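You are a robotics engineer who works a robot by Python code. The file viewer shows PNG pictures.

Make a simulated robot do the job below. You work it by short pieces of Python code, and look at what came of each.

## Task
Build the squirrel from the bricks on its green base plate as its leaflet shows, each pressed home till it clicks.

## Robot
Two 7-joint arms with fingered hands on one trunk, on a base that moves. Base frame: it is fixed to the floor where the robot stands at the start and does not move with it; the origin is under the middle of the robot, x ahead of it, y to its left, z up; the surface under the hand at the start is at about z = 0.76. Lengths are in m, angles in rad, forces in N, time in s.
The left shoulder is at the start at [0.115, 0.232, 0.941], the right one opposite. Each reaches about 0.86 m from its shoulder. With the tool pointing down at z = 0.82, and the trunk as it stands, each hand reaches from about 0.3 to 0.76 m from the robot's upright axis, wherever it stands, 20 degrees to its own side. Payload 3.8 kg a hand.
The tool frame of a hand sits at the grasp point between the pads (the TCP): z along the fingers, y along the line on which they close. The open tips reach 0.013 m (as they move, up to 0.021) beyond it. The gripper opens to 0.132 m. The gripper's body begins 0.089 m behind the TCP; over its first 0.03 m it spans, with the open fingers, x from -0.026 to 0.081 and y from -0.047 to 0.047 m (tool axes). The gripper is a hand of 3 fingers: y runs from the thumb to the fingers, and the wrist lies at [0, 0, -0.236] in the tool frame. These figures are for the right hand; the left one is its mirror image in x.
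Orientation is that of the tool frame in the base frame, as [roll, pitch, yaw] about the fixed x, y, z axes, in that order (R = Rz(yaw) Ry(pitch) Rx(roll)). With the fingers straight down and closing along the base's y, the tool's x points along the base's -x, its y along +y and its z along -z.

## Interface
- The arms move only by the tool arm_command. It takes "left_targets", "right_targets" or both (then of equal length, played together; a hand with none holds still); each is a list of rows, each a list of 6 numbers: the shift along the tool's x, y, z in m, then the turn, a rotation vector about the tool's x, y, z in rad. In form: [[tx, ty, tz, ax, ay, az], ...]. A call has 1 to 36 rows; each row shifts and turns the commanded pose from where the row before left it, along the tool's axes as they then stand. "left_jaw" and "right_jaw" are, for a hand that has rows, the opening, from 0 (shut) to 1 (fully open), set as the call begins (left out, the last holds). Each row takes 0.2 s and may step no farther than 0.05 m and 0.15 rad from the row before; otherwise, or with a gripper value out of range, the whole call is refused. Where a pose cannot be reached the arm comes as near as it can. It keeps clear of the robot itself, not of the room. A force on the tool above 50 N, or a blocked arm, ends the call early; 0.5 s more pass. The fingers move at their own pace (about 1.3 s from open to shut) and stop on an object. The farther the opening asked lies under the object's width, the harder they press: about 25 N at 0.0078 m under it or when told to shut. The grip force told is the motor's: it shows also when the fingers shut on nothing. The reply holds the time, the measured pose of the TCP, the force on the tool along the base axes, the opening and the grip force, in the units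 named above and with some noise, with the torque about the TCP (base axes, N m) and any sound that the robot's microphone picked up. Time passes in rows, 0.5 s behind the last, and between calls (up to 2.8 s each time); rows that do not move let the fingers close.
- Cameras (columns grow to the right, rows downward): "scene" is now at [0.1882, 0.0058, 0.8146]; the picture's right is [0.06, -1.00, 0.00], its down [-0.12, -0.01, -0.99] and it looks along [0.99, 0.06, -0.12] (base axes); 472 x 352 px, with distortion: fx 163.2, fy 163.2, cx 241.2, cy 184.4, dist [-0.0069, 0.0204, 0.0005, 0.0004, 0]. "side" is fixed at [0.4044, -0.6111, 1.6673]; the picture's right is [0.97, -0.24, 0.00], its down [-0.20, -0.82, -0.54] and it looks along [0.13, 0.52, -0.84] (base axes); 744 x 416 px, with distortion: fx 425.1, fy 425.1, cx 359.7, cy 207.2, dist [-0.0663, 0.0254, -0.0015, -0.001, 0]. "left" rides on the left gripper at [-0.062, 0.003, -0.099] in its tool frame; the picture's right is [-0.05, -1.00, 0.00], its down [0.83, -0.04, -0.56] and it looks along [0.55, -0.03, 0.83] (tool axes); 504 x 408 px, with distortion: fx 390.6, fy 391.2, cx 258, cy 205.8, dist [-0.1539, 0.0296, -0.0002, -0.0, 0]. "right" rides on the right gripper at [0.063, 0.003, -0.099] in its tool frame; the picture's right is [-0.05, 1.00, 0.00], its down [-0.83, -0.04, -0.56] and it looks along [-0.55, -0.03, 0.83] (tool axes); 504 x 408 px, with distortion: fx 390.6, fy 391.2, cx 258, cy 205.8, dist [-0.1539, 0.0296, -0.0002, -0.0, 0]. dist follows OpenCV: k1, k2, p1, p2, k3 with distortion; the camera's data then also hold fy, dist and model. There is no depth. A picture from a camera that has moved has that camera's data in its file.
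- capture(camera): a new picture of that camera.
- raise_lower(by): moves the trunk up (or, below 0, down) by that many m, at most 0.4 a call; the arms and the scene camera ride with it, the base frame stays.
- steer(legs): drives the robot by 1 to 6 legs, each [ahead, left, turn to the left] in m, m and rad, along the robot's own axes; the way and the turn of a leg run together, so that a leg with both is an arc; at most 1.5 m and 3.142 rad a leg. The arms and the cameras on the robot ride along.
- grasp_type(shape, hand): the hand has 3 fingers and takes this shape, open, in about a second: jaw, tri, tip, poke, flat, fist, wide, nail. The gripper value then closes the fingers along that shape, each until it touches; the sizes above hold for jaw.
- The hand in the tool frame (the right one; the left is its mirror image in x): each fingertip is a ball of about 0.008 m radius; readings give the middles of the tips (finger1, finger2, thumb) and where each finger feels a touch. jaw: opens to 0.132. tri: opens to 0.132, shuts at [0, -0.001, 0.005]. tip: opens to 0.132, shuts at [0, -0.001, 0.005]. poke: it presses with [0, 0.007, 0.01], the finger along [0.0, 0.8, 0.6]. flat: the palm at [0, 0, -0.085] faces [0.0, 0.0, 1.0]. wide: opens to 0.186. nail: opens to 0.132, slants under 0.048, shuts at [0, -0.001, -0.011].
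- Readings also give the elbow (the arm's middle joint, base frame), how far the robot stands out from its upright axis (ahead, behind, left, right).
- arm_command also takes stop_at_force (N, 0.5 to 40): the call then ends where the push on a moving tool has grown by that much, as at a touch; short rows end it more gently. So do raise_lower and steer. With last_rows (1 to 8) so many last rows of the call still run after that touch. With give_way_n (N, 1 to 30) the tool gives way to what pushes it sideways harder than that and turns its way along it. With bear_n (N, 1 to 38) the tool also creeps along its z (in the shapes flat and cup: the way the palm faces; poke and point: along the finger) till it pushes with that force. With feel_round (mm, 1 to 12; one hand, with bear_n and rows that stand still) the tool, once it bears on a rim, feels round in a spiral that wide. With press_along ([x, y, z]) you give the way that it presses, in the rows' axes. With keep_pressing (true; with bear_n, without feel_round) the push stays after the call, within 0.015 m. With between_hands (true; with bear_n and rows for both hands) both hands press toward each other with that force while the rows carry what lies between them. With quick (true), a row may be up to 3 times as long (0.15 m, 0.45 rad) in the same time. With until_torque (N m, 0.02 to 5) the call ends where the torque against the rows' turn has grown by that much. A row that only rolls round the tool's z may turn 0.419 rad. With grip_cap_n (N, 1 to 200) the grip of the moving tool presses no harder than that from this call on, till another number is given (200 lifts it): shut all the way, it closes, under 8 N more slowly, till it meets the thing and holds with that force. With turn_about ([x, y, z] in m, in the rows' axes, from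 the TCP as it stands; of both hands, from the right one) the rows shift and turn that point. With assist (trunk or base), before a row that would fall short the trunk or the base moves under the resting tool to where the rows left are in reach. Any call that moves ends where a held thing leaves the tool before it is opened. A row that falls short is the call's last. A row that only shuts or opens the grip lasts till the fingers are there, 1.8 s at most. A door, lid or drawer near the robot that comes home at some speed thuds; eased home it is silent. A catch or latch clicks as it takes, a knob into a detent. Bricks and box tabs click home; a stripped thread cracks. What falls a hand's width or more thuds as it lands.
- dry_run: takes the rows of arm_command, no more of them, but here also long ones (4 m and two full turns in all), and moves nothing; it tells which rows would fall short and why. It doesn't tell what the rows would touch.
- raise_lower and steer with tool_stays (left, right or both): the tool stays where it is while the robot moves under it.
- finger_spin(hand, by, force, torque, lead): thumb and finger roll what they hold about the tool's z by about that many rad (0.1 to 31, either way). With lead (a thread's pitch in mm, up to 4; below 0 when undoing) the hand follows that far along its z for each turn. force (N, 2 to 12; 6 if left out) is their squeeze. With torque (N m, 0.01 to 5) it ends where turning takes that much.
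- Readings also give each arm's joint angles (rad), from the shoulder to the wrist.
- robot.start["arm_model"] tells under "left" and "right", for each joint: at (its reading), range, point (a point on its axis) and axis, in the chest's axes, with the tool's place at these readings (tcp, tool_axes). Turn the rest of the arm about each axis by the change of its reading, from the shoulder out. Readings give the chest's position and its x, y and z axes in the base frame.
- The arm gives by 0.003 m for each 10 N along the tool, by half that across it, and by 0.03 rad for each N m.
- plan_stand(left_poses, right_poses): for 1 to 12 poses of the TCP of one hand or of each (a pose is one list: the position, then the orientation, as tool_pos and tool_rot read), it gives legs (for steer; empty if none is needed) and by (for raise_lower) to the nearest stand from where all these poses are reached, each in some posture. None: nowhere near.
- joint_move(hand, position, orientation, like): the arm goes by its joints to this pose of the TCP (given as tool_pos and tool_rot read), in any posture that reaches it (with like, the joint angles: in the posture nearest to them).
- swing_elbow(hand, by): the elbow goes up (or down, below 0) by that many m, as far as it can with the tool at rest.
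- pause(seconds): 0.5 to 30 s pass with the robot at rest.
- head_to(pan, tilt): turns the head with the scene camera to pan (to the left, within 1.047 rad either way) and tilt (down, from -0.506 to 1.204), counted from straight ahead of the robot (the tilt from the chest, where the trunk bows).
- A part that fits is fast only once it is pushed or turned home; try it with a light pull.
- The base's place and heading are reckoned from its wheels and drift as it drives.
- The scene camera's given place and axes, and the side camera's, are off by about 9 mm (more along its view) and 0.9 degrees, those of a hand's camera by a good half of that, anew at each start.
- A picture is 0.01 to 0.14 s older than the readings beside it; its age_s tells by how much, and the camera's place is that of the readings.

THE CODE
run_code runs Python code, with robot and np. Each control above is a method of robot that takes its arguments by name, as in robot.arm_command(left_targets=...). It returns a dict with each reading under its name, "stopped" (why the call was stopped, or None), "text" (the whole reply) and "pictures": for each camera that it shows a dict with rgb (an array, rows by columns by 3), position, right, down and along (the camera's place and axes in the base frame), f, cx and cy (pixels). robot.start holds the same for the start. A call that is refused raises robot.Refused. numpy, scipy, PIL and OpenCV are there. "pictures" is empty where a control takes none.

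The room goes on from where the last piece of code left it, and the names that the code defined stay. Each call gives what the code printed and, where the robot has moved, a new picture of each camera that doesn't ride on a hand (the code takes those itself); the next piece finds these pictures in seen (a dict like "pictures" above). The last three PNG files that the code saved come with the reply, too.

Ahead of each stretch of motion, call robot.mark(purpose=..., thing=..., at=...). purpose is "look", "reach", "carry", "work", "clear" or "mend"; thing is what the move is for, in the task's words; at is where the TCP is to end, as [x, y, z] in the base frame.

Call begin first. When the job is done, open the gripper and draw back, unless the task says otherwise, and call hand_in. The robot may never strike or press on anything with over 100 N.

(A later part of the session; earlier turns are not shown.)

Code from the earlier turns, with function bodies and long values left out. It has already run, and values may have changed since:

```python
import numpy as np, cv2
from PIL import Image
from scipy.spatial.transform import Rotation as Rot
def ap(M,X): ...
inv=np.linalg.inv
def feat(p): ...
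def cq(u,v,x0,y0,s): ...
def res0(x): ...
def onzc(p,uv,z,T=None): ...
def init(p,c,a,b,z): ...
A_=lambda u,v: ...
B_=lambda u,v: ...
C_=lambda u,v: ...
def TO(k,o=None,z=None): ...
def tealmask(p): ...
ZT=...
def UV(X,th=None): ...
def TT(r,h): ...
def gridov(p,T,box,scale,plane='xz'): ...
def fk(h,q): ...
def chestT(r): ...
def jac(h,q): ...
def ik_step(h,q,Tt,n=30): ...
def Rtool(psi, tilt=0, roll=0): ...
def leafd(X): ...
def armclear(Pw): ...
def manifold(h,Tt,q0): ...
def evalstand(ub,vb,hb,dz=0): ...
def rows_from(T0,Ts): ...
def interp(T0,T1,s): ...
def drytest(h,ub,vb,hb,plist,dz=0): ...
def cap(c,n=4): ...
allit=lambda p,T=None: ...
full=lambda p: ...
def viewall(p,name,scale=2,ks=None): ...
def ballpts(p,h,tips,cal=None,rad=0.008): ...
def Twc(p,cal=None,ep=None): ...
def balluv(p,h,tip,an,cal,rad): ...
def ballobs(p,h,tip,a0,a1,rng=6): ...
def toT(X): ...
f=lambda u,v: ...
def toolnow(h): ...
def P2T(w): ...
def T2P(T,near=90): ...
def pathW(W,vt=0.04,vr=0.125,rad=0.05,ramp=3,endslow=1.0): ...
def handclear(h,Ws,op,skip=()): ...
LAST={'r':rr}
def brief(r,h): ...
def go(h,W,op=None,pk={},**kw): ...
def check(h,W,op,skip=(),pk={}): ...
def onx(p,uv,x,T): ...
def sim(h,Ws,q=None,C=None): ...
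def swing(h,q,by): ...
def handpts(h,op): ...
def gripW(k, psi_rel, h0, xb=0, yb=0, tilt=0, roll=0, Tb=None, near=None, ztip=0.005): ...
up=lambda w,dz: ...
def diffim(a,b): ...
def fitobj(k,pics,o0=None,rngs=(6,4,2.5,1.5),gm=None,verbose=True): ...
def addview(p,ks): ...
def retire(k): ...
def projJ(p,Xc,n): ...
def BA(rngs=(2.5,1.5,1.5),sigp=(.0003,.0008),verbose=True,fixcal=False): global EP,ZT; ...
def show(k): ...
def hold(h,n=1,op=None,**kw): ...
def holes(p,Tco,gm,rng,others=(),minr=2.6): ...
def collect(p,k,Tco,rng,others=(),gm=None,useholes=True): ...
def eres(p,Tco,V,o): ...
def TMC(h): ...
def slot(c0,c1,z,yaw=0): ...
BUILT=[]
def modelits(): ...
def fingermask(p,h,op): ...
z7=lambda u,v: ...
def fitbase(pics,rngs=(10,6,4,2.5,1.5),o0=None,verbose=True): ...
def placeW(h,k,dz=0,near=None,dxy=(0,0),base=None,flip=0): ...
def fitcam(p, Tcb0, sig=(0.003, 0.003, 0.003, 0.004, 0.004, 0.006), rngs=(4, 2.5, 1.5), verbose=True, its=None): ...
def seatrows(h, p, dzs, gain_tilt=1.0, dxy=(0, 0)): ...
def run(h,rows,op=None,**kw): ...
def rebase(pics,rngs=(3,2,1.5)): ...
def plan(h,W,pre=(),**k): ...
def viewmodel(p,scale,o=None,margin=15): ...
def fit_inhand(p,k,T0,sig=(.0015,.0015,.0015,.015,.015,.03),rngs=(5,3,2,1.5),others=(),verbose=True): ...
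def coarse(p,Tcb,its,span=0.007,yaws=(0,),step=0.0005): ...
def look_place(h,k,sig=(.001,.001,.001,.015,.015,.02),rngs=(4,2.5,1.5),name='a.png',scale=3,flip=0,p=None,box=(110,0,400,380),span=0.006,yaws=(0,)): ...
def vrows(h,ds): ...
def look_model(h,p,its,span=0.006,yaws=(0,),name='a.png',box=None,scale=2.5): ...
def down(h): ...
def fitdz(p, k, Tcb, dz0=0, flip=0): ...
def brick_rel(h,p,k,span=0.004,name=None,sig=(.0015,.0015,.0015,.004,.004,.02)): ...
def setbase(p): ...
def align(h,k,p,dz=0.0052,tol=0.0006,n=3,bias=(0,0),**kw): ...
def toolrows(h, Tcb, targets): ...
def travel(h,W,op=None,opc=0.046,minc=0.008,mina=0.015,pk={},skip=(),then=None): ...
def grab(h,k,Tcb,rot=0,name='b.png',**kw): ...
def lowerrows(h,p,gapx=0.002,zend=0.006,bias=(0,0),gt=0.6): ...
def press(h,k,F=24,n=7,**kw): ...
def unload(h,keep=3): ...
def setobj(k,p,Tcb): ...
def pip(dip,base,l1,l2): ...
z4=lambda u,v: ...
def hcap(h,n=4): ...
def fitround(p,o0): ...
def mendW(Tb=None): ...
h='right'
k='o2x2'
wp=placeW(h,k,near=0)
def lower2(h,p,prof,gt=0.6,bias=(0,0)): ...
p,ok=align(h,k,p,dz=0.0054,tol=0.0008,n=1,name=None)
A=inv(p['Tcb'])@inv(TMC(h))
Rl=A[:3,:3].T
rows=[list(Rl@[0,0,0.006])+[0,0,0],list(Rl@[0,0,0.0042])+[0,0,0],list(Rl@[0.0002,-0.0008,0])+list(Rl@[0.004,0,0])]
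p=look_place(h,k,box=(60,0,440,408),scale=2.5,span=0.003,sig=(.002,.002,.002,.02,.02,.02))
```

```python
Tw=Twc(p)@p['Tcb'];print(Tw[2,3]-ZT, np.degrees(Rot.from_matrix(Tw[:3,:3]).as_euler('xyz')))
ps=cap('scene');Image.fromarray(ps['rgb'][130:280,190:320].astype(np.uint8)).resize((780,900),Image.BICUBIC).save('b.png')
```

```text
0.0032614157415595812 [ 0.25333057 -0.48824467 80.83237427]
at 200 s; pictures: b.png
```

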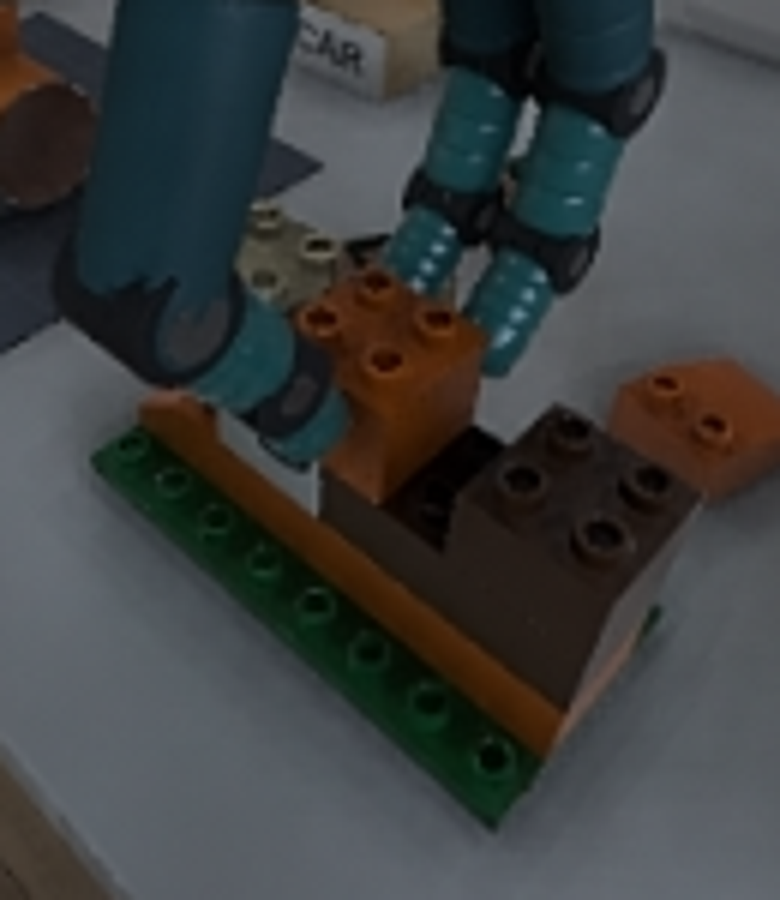

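```python
BUILT.append('o2x2');setbase(p)
robot.mark(purpose='clear',thing='orange 2x2 brick',at=[round(float(x),3) for x in P2T(up(wp,0.07))[:3,3]])
r=run(h,vrows(h,[-0.0025,-0.0013]));r=hold(h,1,op=0.046)
p=hcap(h);Tcb,o=look_model(h,p,modelits(),name='a.png',scale=2);print((ap(inv(TMC(h)@Tcb),r[h+'_fingertips'])*1000).round(1).tolist());setbase(p)
k='br2'
for tilt in (6,8,10,12):
    wg=gripW(k,90,0.0135,tilt=tilt,roll=-1.5,near=90,ztip=0.004);w0=T2P(toolnow(h),0)
    W=[up(w0,0.075),[0.48,0.15,0.905,15,3,-1],[0.60,0.09,0.90,48,4,-1],[0.63,-0.12,0.895,90,tilt,-1.5],up(wg,0.085)+[-0.01,0,0,0,0,0],up(wg,0.035)]
    Ws,rows=plan(h,W);print(tilt,wg.round(4),len(rows),handclear(h,Ws,0.046,skip=(k,)),sim(h,list(Ws)+[wg])[1],handclear(h,[wg],0.046,skip=(k,)))
```

```text
base [0.4044 0.1811] 89.88
t=200.2 stop=None pose=[0.4047, 0.178, 0.8276, -1.2562, 2.4637, -1.2372] F=[0.2, -0.3, 1.1] Tq=[-0.01, -0.04, 0.01] open=0.0277 grip=25.3
  elbow=[ 0.509 -0.053  1.202] armclear=[0.091 0.16 ] q=[2.185, 0.229, -1.735, 1.785, 1.712, -1.119, 2.119] chest=[0.146, -0.0006, 1.1284]
  | right_touch: [[0.011, 0.0156, 0.005], [-0.012, 0.0159, 0.0047], [-0.0003, -0.016, 0.0044]]
  | right joints allow a turn about the tool's z of: [0.873, -5.061]
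t=201.4 stop=None pose=[0.4048, 0.1778, 0.8272, -1.2562, 2.4637, -1.2372] F=[-1.0, 0.2, 0.0] Tq=[-0.01, 0.01, 0.0] open=0.0456 grip=0.1
  elbow=[ 0.509 -0.053  1.202] armclear=[0.091 0.16 ] q=[2.185, 0.229, -1.737, 1.785, 1.71, -1.119, 2.119] chest=[0.146, -0.0006, 1.1283]
  | left_mean force: [-0.17, -0.17, -0.12]
  | right_mean force: [-0.17, -0.1, 0.56]
  | right joints allow a turn about the tool's z of: [0.873, -5.061]
coarse [-2.5  0.5  0. ]
cam fit [ 0.2  0.3 -1.3 -0.  -0.4  2.2] rms 0.32 838 sd [0.14 0.21 0.12 1.5  1.   0.99]
base [0.4041 0.1791] 89.76
[[10.1, -31.5, 60.5], [-13.8, -31.4, 62.0], [-1.4, 31.4, 61.1]]
base [0.4041 0.1791] 89.76
6 [  0.68    -0.2355   0.7776 103.7845   6.      -1.5   ] 22 {'wall': 0.001, 'leaflet': 0.03, 'R': 0.039, 'stick1': 0.049} leaf/wall [0.054 0.019] err 0.0000 elbow [ 0.466 -0.419  1.165] margin j4 0.53 {'wall': 0.001, 'strut2': 0.088, 'leaflet': 0.133, 'top2': 0.149}
8 [  0.6798  -0.2355   0.7776 103.7845   8.      -1.5   ] 22 {'wall': 0.005, 'leaflet': 0.029, 'R': 0.039, 'stick1': 0.049} leaf/wall [0.051 0.028] err 0.0000 elbow [ 0.462 -0.423  1.168] margin j4 0.50 {'wall': 0.005, 'strut2': 0.084, 'leaflet': 0.125, 'top2': 0.149}
10 [  0.6797  -0.2355   0.7776 103.7845  10.      -1.5   ] 22 {'wall': 0.008, 'leaflet': 0.027, 'R': 0.039, 'stick1': 0.049} leaf/wall [0.048 0.036] err 0.0000 elbow [ 0.459 -0.426  1.171] margin j4 0.47 {'wall': 0.008, 'strut2': 0.08, 'leaflet': 0.117, 'top2': 0.148}
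12 [  0.6796  -0.2356   0.7776 103.7845  12.      -1.5   ] 22 {'wall': 0.012, 'leaflet': 0.026, 'R': 0.039, 'stick1': 0.049} leaf/wall [0.045 0.044] err 0.0000 elbow [ 0.456 -0.429  1.174] margin j4 0.45 {'wall': 0.012, 'strut2': 0.077, 'leaflet': 0.109, 'top2': 0.148}
at 201 s; pictures: scene, side, a.png
```

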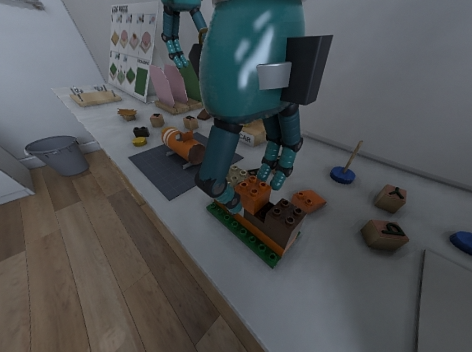

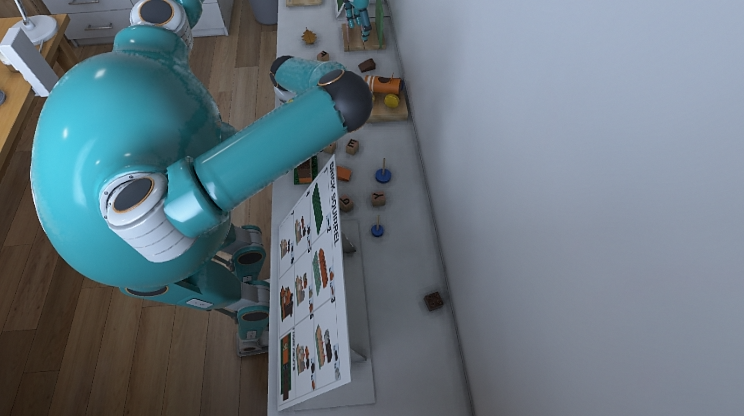

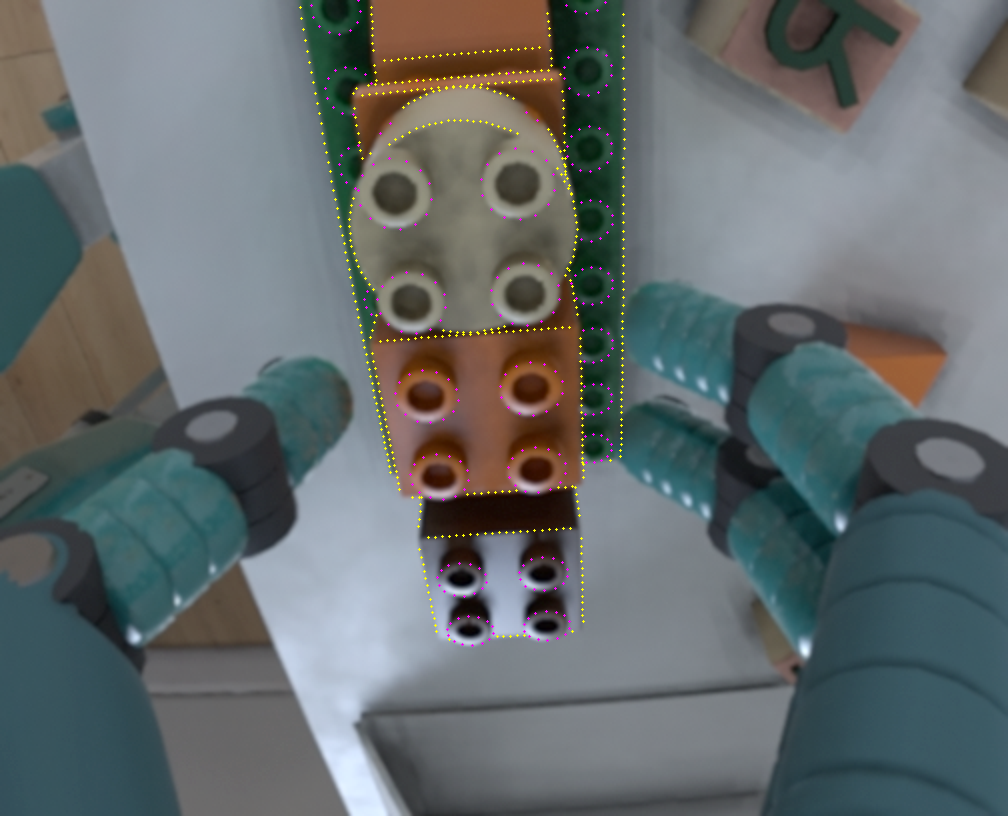

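```python
tilt=11;wg=gripW(k,90,0.0132,tilt=tilt,roll=-1.5,near=90,ztip=0.004);w0=T2P(toolnow(h),0)
W=[up(w0,0.075),[0.48,0.15,0.905,15,3,-1],[0.605,0.09,0.90,48,4,-1],[0.638,-0.12,0.895,90,tilt-2,-1.5],up(wg,0.085)+[-0.014,0,0,0,0,0],up(wg,0.035)+[-0.006,0,0,0,0,0]]
robot.mark(purpose='reach',thing='brown 2x2 brick',at=[round(float(x),3) for x in P2T(wg)[:3,3]])
r=travel(h,W,op=None,skip=(k,),then=wg,pk=dict(endslow=1.3))
p=hcap(h);Tcb=brick_rel(h,p,k,name='a.png',span=0.006);setobj(k,p,Tcb);print((Twc(p)@Tcb)[2,3])
ps=cap('scene');o=fitbase([ps],rngs=(4,3,2,1.5));Image.fromarray(viewmodel(ps,4,o)).save('b.png')
```

```text
22 rows {'wall': 0.016, 'leaflet': 0.035, 'R': 0.039, 'stick1': 0.049} leaf/wall [0.046 0.04 ] err 0.0000 elbow [ 0.457 -0.428  1.17 ] margin j4 0.51 | every row is in reach
t=206.1 stop=None pose=[0.6742, -0.235, 0.8112, 103.4911, 10.5424, -1.5236] F=[-0.5, 0.1, -0.4] Tq=[-0.01, 0.02, 0.03] open=0.0457 grip=0.0
  elbow=[ 0.447 -0.436  1.182] armclear=[0.06  0.044] q=[1.775, 1.463, -1.785, 1.854, 1.527, -0.904, -0.857] chest=[0.1464, 0.0001, 1.1281]
  | right joints allow a turn about the tool's z of: [3.84, -2.094]
cam fit [-0.4 -1.   3.1 -0.3  0.  -3. ] rms 0.15 189 sd [0.6  0.61 0.54 3.71 3.6  5.98]
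tips in brick [[-16.2, 31.1, 46.0], [8.5, 31.3, 50.5], [-4.0, -31.7, 47.7]]
br2 [ 0.6795 -0.2338] 13.91
0.7572779974877719
base from ['scene'] [0.4049 0.179 ] 89.83 rms 0.26 313
at 206 s; pictures: scene, side, a.png, b.png
```

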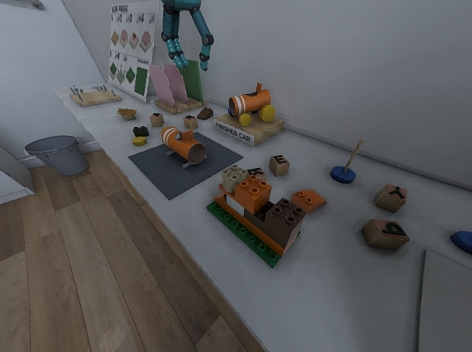

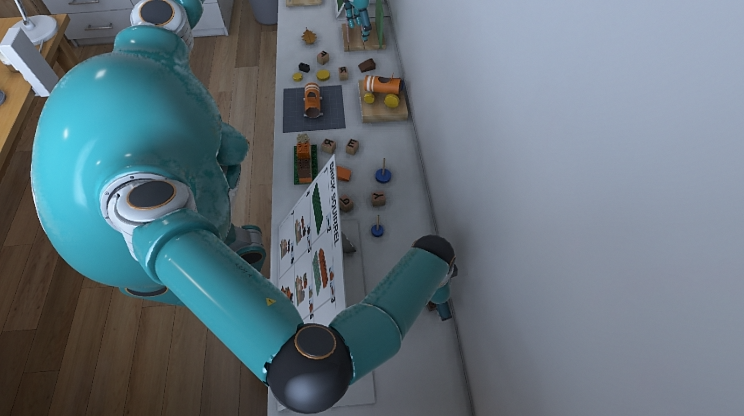

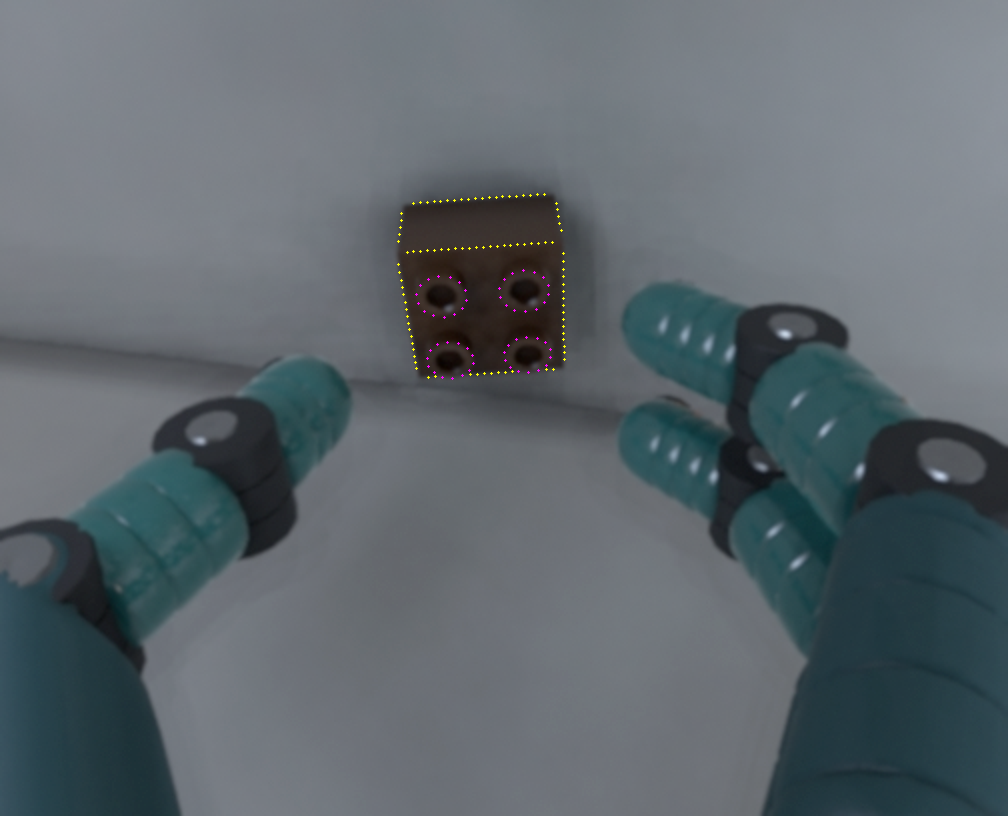

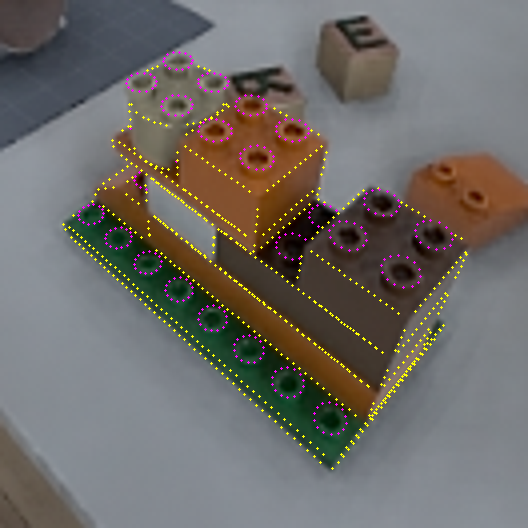

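```python
print([toT(onzc(p,uv,ZT-0.002)).round(4) for uv in [(5,170),(190,191),(300,204)]])
wg=gripW(k,90,0.0132,tilt=tilt,roll=-1.5,near=90,ztip=0.004);wg[2]-=0.001
r=travel(h,[up(wg,0.016)+[-0.001,0,0,0,0,0],wg],skip=(k,),minc=0.006,pk=dict(endslow=1.3))
p=hcap(h);Tcb=brick_rel(h,p,k,name='a.png')
tips=ap(inv(TMC(h)@Tcb),LAST['r'][h+'_fingertips'])
if 0.0105<tips[:,2].mean()<0.0145 and abs(tips[:,0].mean())<0.0022:
    p=grab(h,k,Tcb,rot=np.pi)
    print(placeW(h,k,near=0).round(3))
```

```text
[array([ 0.7179, -0.346 ,  0.7582]), array([ 0.718 , -0.2536,  0.7582]), array([ 0.7182, -0.1964,  0.7582])]
4 rows {'wall': 0.011, 'strut2': 0.079, 'leaflet': 0.11, 'strut1': 0.145} leaf/wall [0.045 0.04 ] err 0.0000 elbow [ 0.457 -0.428  1.169] margin j4 0.67 | every row is in reach
t=207.3 stop=None pose=[0.679, -0.2359, 0.7794, 104.0067, 11.2873, -1.4664] F=[-0.1, -0.3, -0.4] Tq=[0.01, -0.03, 0.02] open=0.0457 grip=0.1
  elbow=[ 0.455 -0.433  1.171] armclear=[0.045 0.042] q=[1.71, 1.412, -1.792, 1.808, 1.47, -0.838, -0.84] chest=[0.1464, 0.0001, 1.1281]
  | right joints allow a turn about the tool's z of: [3.84, -2.094]
cam fit [-0.2 -0.3  0.5 -0.9  0.2 -1.6] rms 0.15 204 sd [0.48 0.51 0.4  3.77 3.62 4.92]
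tips in brick [[-10.9, 30.6, 12.6], [13.7, 31.0, 17.4], [1.7, -32.1, 14.8]]
at 207 s; pictures: scene, side, a.png
```

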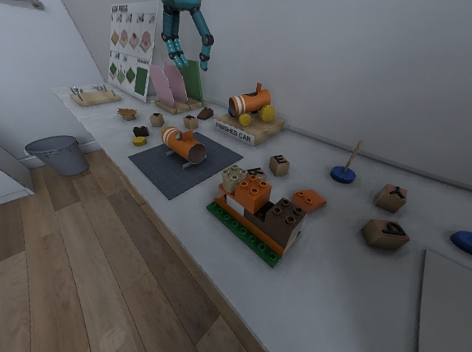

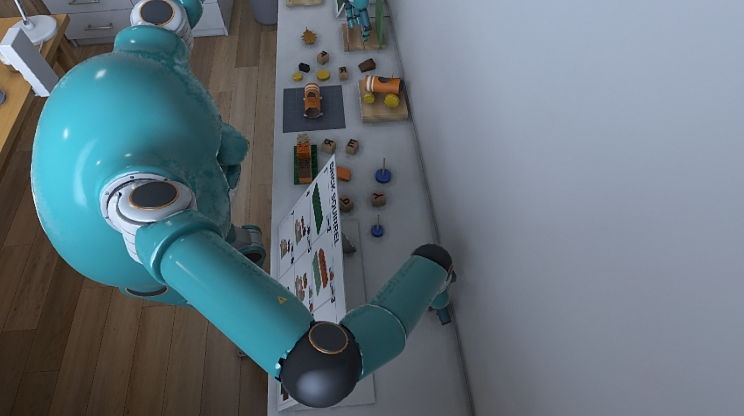

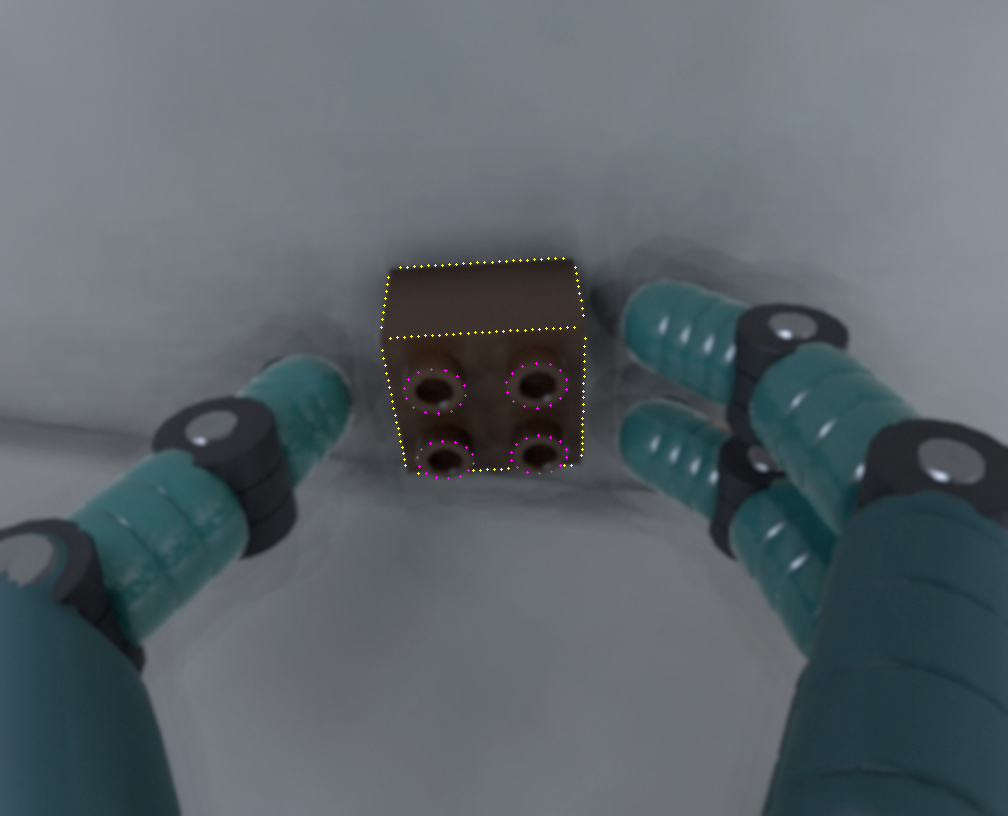

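```python
A=inv(TMC(h)@Tcb);Rl=A[:3,:3].T
r=run(h,[list(Rl@[-0.002,0.0003,-0.0024])+[0,0,0]])
p=hcap(h);Tcb=brick_rel(h,p,k,name='a.png')
tips=ap(inv(TMC(h)@Tcb),LAST['r'][h+'_fingertips'])
if 0.0105<tips[:,2].mean()<0.0142 and abs(tips[:,0].mean())<0.002:
    p=grab(h,k,Tcb,rot=np.pi)
    print(placeW(h,k,near=0).round(3))
```

```text
t=207.8 stop=None pose=[0.6758, -0.2358, 0.7773, 104.0067, 11.2873, -1.4664] F=[0.6, 0.3, 0.4] Tq=[0.01, 0.0, -0.03] open=0.0458 grip=0.1
  elbow=[ 0.452 -0.43   1.168] armclear=[0.043 0.045] q=[1.705, 1.414, -1.794, 1.817, 1.459, -0.833, -0.829] chest=[0.1464, 0.0001, 1.1282]
  | right_touch: [[0.0158, 0.0308, 0.0145], -, -]
  | right joints allow a turn about the tool's z of: [3.84, -2.094]
cam fit [-0.1 -0.2 -0.1 -0.9  0.3 -1.9] rms 0.17 205 sd [0.49 0.51 0.37 3.74 3.63 4.87]
tips in brick [[-13.4, 30.8, 9.9], [11.2, 31.2, 14.7], [-0.8, -31.9, 12.1]]
t=209.1 stop=None pose=[0.6758, -0.2359, 0.7774, 104.0067, 11.2873, -1.4664] F=[-0.6, 0.1, 0.1] Tq=[0.04, 0.03, 0.01] open=0.0276 grip=24.7
  elbow=[ 0.452 -0.43   1.168] armclear=[0.043 0.045] q=[1.705, 1.415, -1.794, 1.817, 1.459, -0.833, -0.831] chest=[0.1464, 0.0001, 1.1281]
  | left_mean force: [0.03, -0.19, -0.27]
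  | right_mean force: [0.04, 0.35, 1.07]
  | right_touch: [[0.0122, 0.0161, 0.0055], [-0.0113, 0.015, 0.0047], [-0.0003, -0.0158, 0.0036]]
  | right joints allow a turn about the tool's z of: [3.84, -2.094]
in hand br2 shift mm [ 0.12 -0.2  -0.24] turn deg [-0.21  0.24 -1.25] rms 0.17 191
tips in brick [[13.7, -23.3, 10.6], [-9.0, -23.8, 15.5], [1.1, 21.1, 12.6]]
[ 0.406  0.134  0.841  1.174 11.021 -1.347]
at 209 s; pictures: scene, side, a.png, b.png
```

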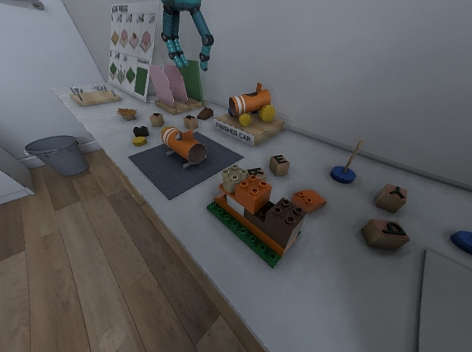

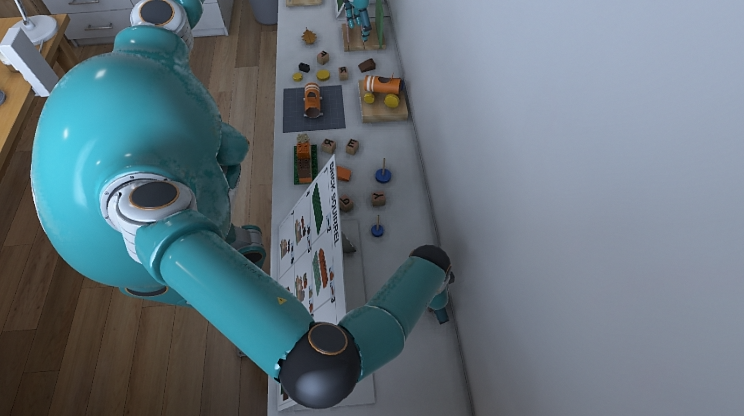

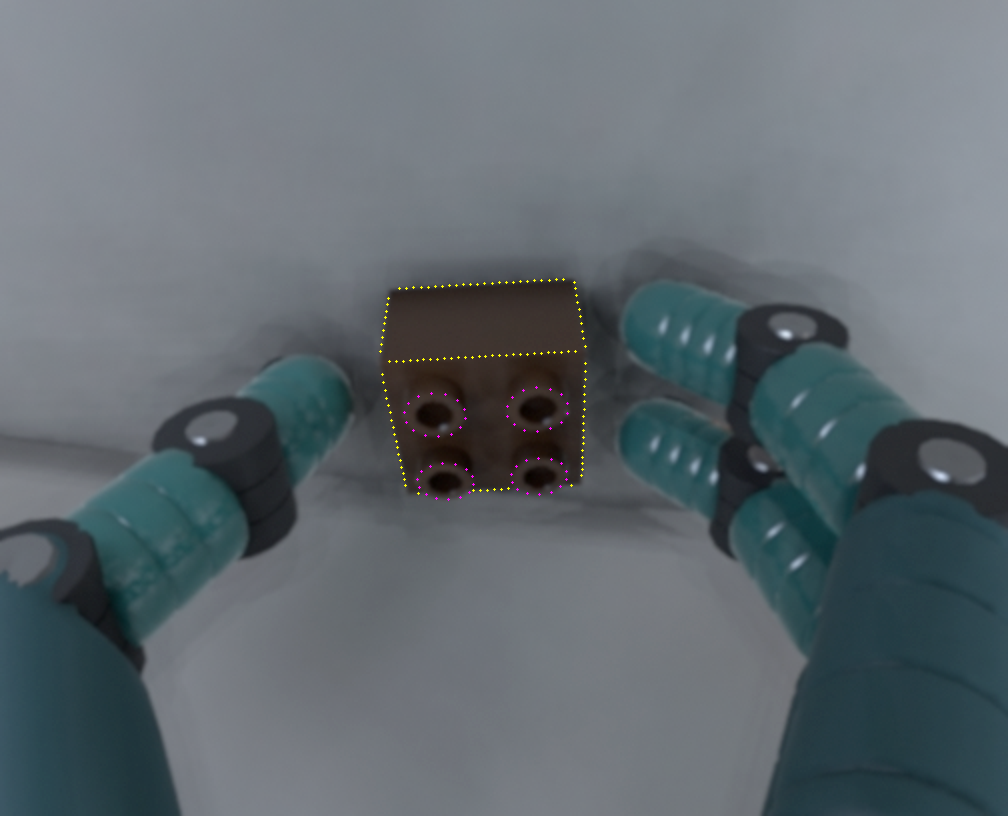

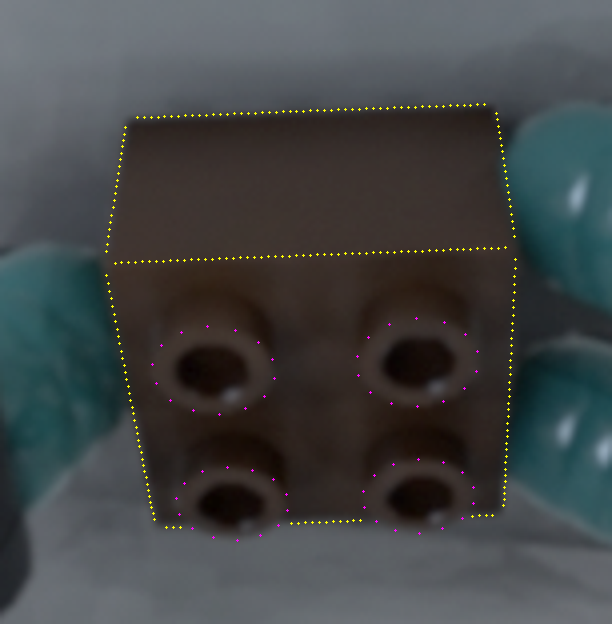

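```python
wp=placeW(h,k,near=0);wph=placeW(h,k,dz=0.021,near=0)
robot.mark(purpose='carry',thing='brown 2x2 brick',at=[round(float(x),3) for x in P2T(wp)[:3,3]])
W=[[0.66,-0.225,0.885,101,11,-1.5],[0.638,-0.10,0.90,84,11,-1.5],[0.61,0.09,0.90,40,11,-1.5],[0.48,0.135,0.90,8,11,-1.5],up(wph,0.035),wph]
r=travel(h,W,opc=0.027,pk=dict(pre=(0.006,),endslow=1.3),then=wp)
p=look_place(h,k,box=(60,0,440,408),scale=2.5);setbase(p)
```

```text
23 rows {'wall': 0.014, 'leaflet': 0.034, 'stick1': 0.048, 'stick2': 0.063} leaf/wall [0.046 0.044] err 0.0000 elbow [ 0.517 -0.07   1.19 ] margin j4 0.49 | every row is in reach
t=214.1 stop=None pose=[0.4047, 0.1325, 0.8611, 1.4367, 10.9435, -1.2372] F=[-0.1, -0.7, -0.8] Tq=[0.0, 0.04, 0.02] open=0.0273 grip=24.9
  elbow=[ 0.516 -0.071  1.207] armclear=[0.1   0.153] q=[2.171, 0.295, -1.642, 1.852, 1.778, -1.344, 2.066] chest=[0.1451, -0.0005, 1.1291]
  | right_touch: [[0.0123, 0.016, 0.0043], [-0.011, 0.0151, 0.0054], [-0.0001, -0.0164, 0.0036]]
  | right joints allow a turn about the tool's z of: [1.571, -5.061]
in hand br2 shift mm [ 0.25 -1.01  1.08] turn deg [ 0.29 -0.35  0.15] rms 0.31 191
coarse [ 1.5 -1.   0. ]
cam fit [-0.5  0.6 -0.1  3.2  2.1  0.9] rms 0.3 364 sd [0.22 0.32 0.32 1.98 1.43 2.39]
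OFF SEAT mm [-0.76  0.96 20.83] deg [ 0.44 -0.32  0.27]
base [0.405  0.1808] 89.82
at 214 s; pictures: scene, side, a.png
```

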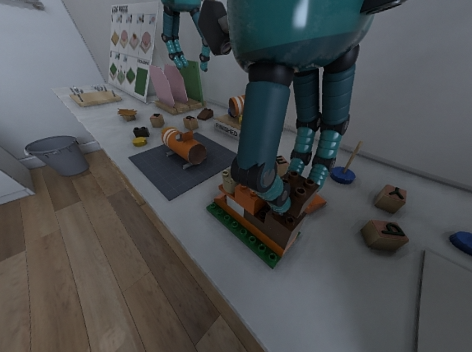

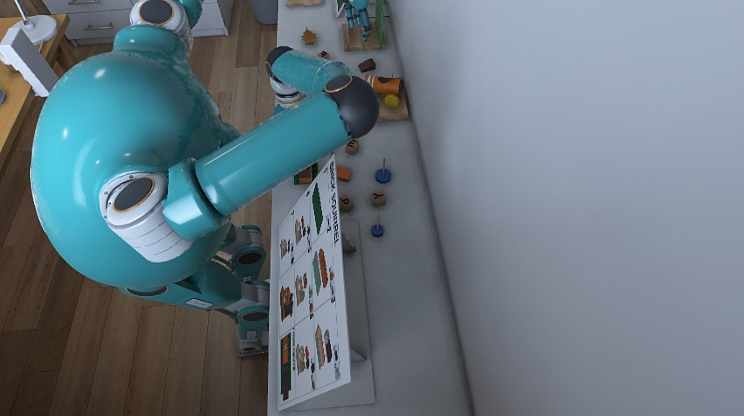

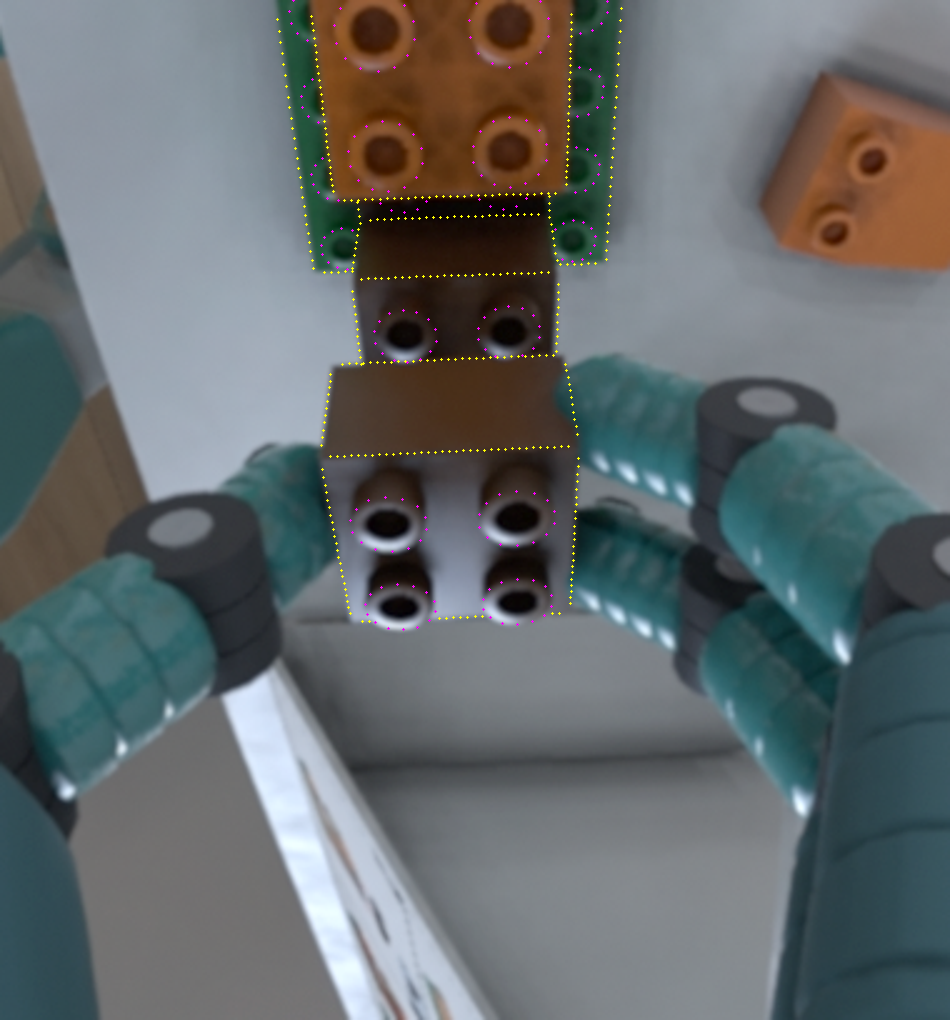

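```python
rows=lowerrows(h,p,gapx=0.0,zend=0.0064);r=run(h,rows)
p=look_place(h,k,box=(60,0,440,408),scale=2.5,span=0.003)
if np.hypot(*p['e'][:2])>0.00075:
    p,ok=align(h,k,p,dz=0.0054,tol=0.00075,n=1,box=(60,0,440,408),scale=2.5);print(ok)
```

```text
t=215.4 stop=None pose=[0.4074, 0.1359, 0.8454, 0.7491, 11.3446, -1.5809] F=[-0.3, 1.5, 0.0] Tq=[0.0, 0.0, -0.02] open=0.0273 grip=24.8
  elbow=[ 0.513 -0.067  1.195] armclear=[0.089 0.153] q=[2.147, 0.269, -1.67, 1.826, 1.751, -1.332, 2.073] chest=[0.1451, -0.0006, 1.1291]
  | right_touch: [[0.0121, 0.0154, 0.0051], [-0.0109, 0.0158, 0.0047], [0.0002, -0.0159, 0.0042]]
  | right joints allow a turn about the tool's z of: [1.571, -5.061]
in hand br2 shift mm [ 0.26 -0.01  0.25] turn deg [ 0.12 -0.12 -0.02] rms 0.3 192
coarse [-1.   0.5  0. ]
cam fit [-0.5  1.3 -0.5  4.1  2.7  4.3] rms 0.27 363 sd [0.17 0.28 0.25 2.08 1.35 2.65]
OFF SEAT mm [ 1.02 -1.6   3.98] deg [ 0.28 -0.01 -0.16]
   F [-0.2, -0.6, 0.2] None
in hand br2 shift mm [ 0.03 -0.03 -0.  ] turn deg [-0.07 -0.01  0.05] rms 0.29 189
coarse [-1.5  2.5  0. ]
cam fit [ 0.1  0.6 -1.1  2.6  0.7  1.4] rms 0.31 348 sd [0.17 0.27 0.26 1.96 1.28 2.54]
OFF SEAT mm [ 0.12 -0.16  4.36] deg [ 0.18 -0.03 -0.17]
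True
at 216 s; pictures: scene, side, a.png
```

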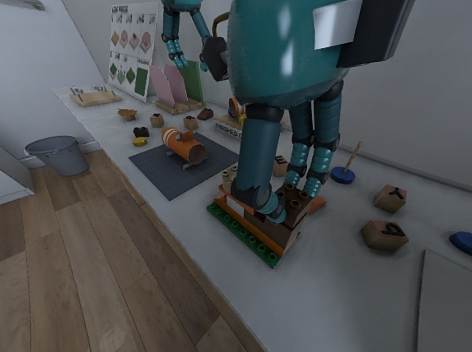

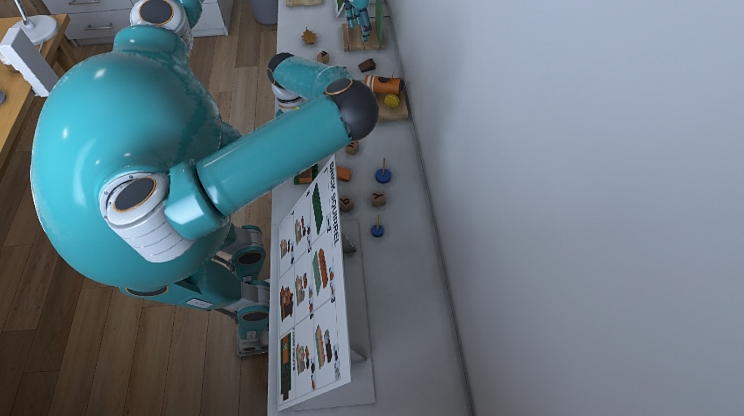

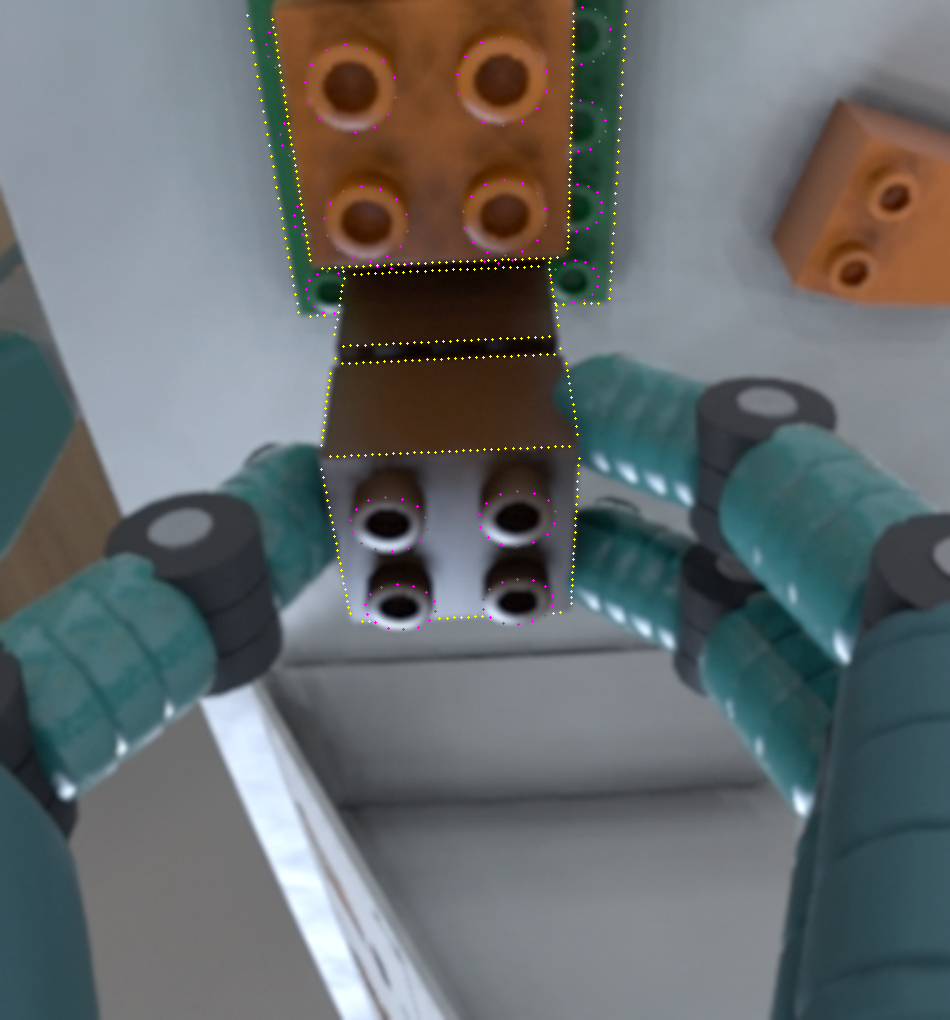

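```python
robot.mark(purpose='work',thing='brown 2x2 brick',at=[round(float(x),3) for x in P2T(wp)[:3,3]])
r,p=press(h,k,F=24,box=(60,0,440,408),scale=2.5)
ps=cap('scene');Image.fromarray(ps['rgb'][130:280,190:320].astype(np.uint8)).resize((780,900),Image.BICUBIC).save('b.png')
```

```text
t=217.5 stop=None pose=[0.4045, 0.1347, 0.8383, 0.7491, 11.2873, -1.9247] F=[-1.0, -4.0, 23.7] Tq=[-0.03, 0.0, -0.04] open=0.0284 grip=25.1
  elbow=[ 0.517 -0.065  1.193] armclear=[0.084 0.154] q=[2.135, 0.262, -1.679, 1.827, 1.733, -1.326, 2.084] chest=[0.1434, -0.002, 1.1292]
  | left_mean force: [0.13, -0.1, 0.04]
  | right_mean force: [-0.86, -2.55, 15.82]
  | right_touch: [[0.0119, 0.0158, 0.0034], [-0.0107, 0.0152, 0.0055], [-0.0001, -0.0166, 0.0039]]
  | right joints allow a turn about the tool's z of: [0.873, -5.061]
  | heard: click
in hand br2 shift mm [-0.35 -0.07  1.61] turn deg [ 0.09  0.24 -0.12] rms 0.31 159
coarse [-0.5  1.5  0. ]
cam fit [-0.4  1.  -0.2  8.   0.4  4.8] rms 0.38 370 sd [0.15 0.26 0.21 2.   1.22 2.46]
OFF SEAT mm [-1.13 -0.07 -0.88] deg [ 0.14  0.46 -0.1 ]
tips in brick [[14.4, -21.9, 7.7], [-9.4, -21.5, 12.5], [1.5, 21.1, 10.2]]
at 218 s; pictures: scene, side, a.png, b.png
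```

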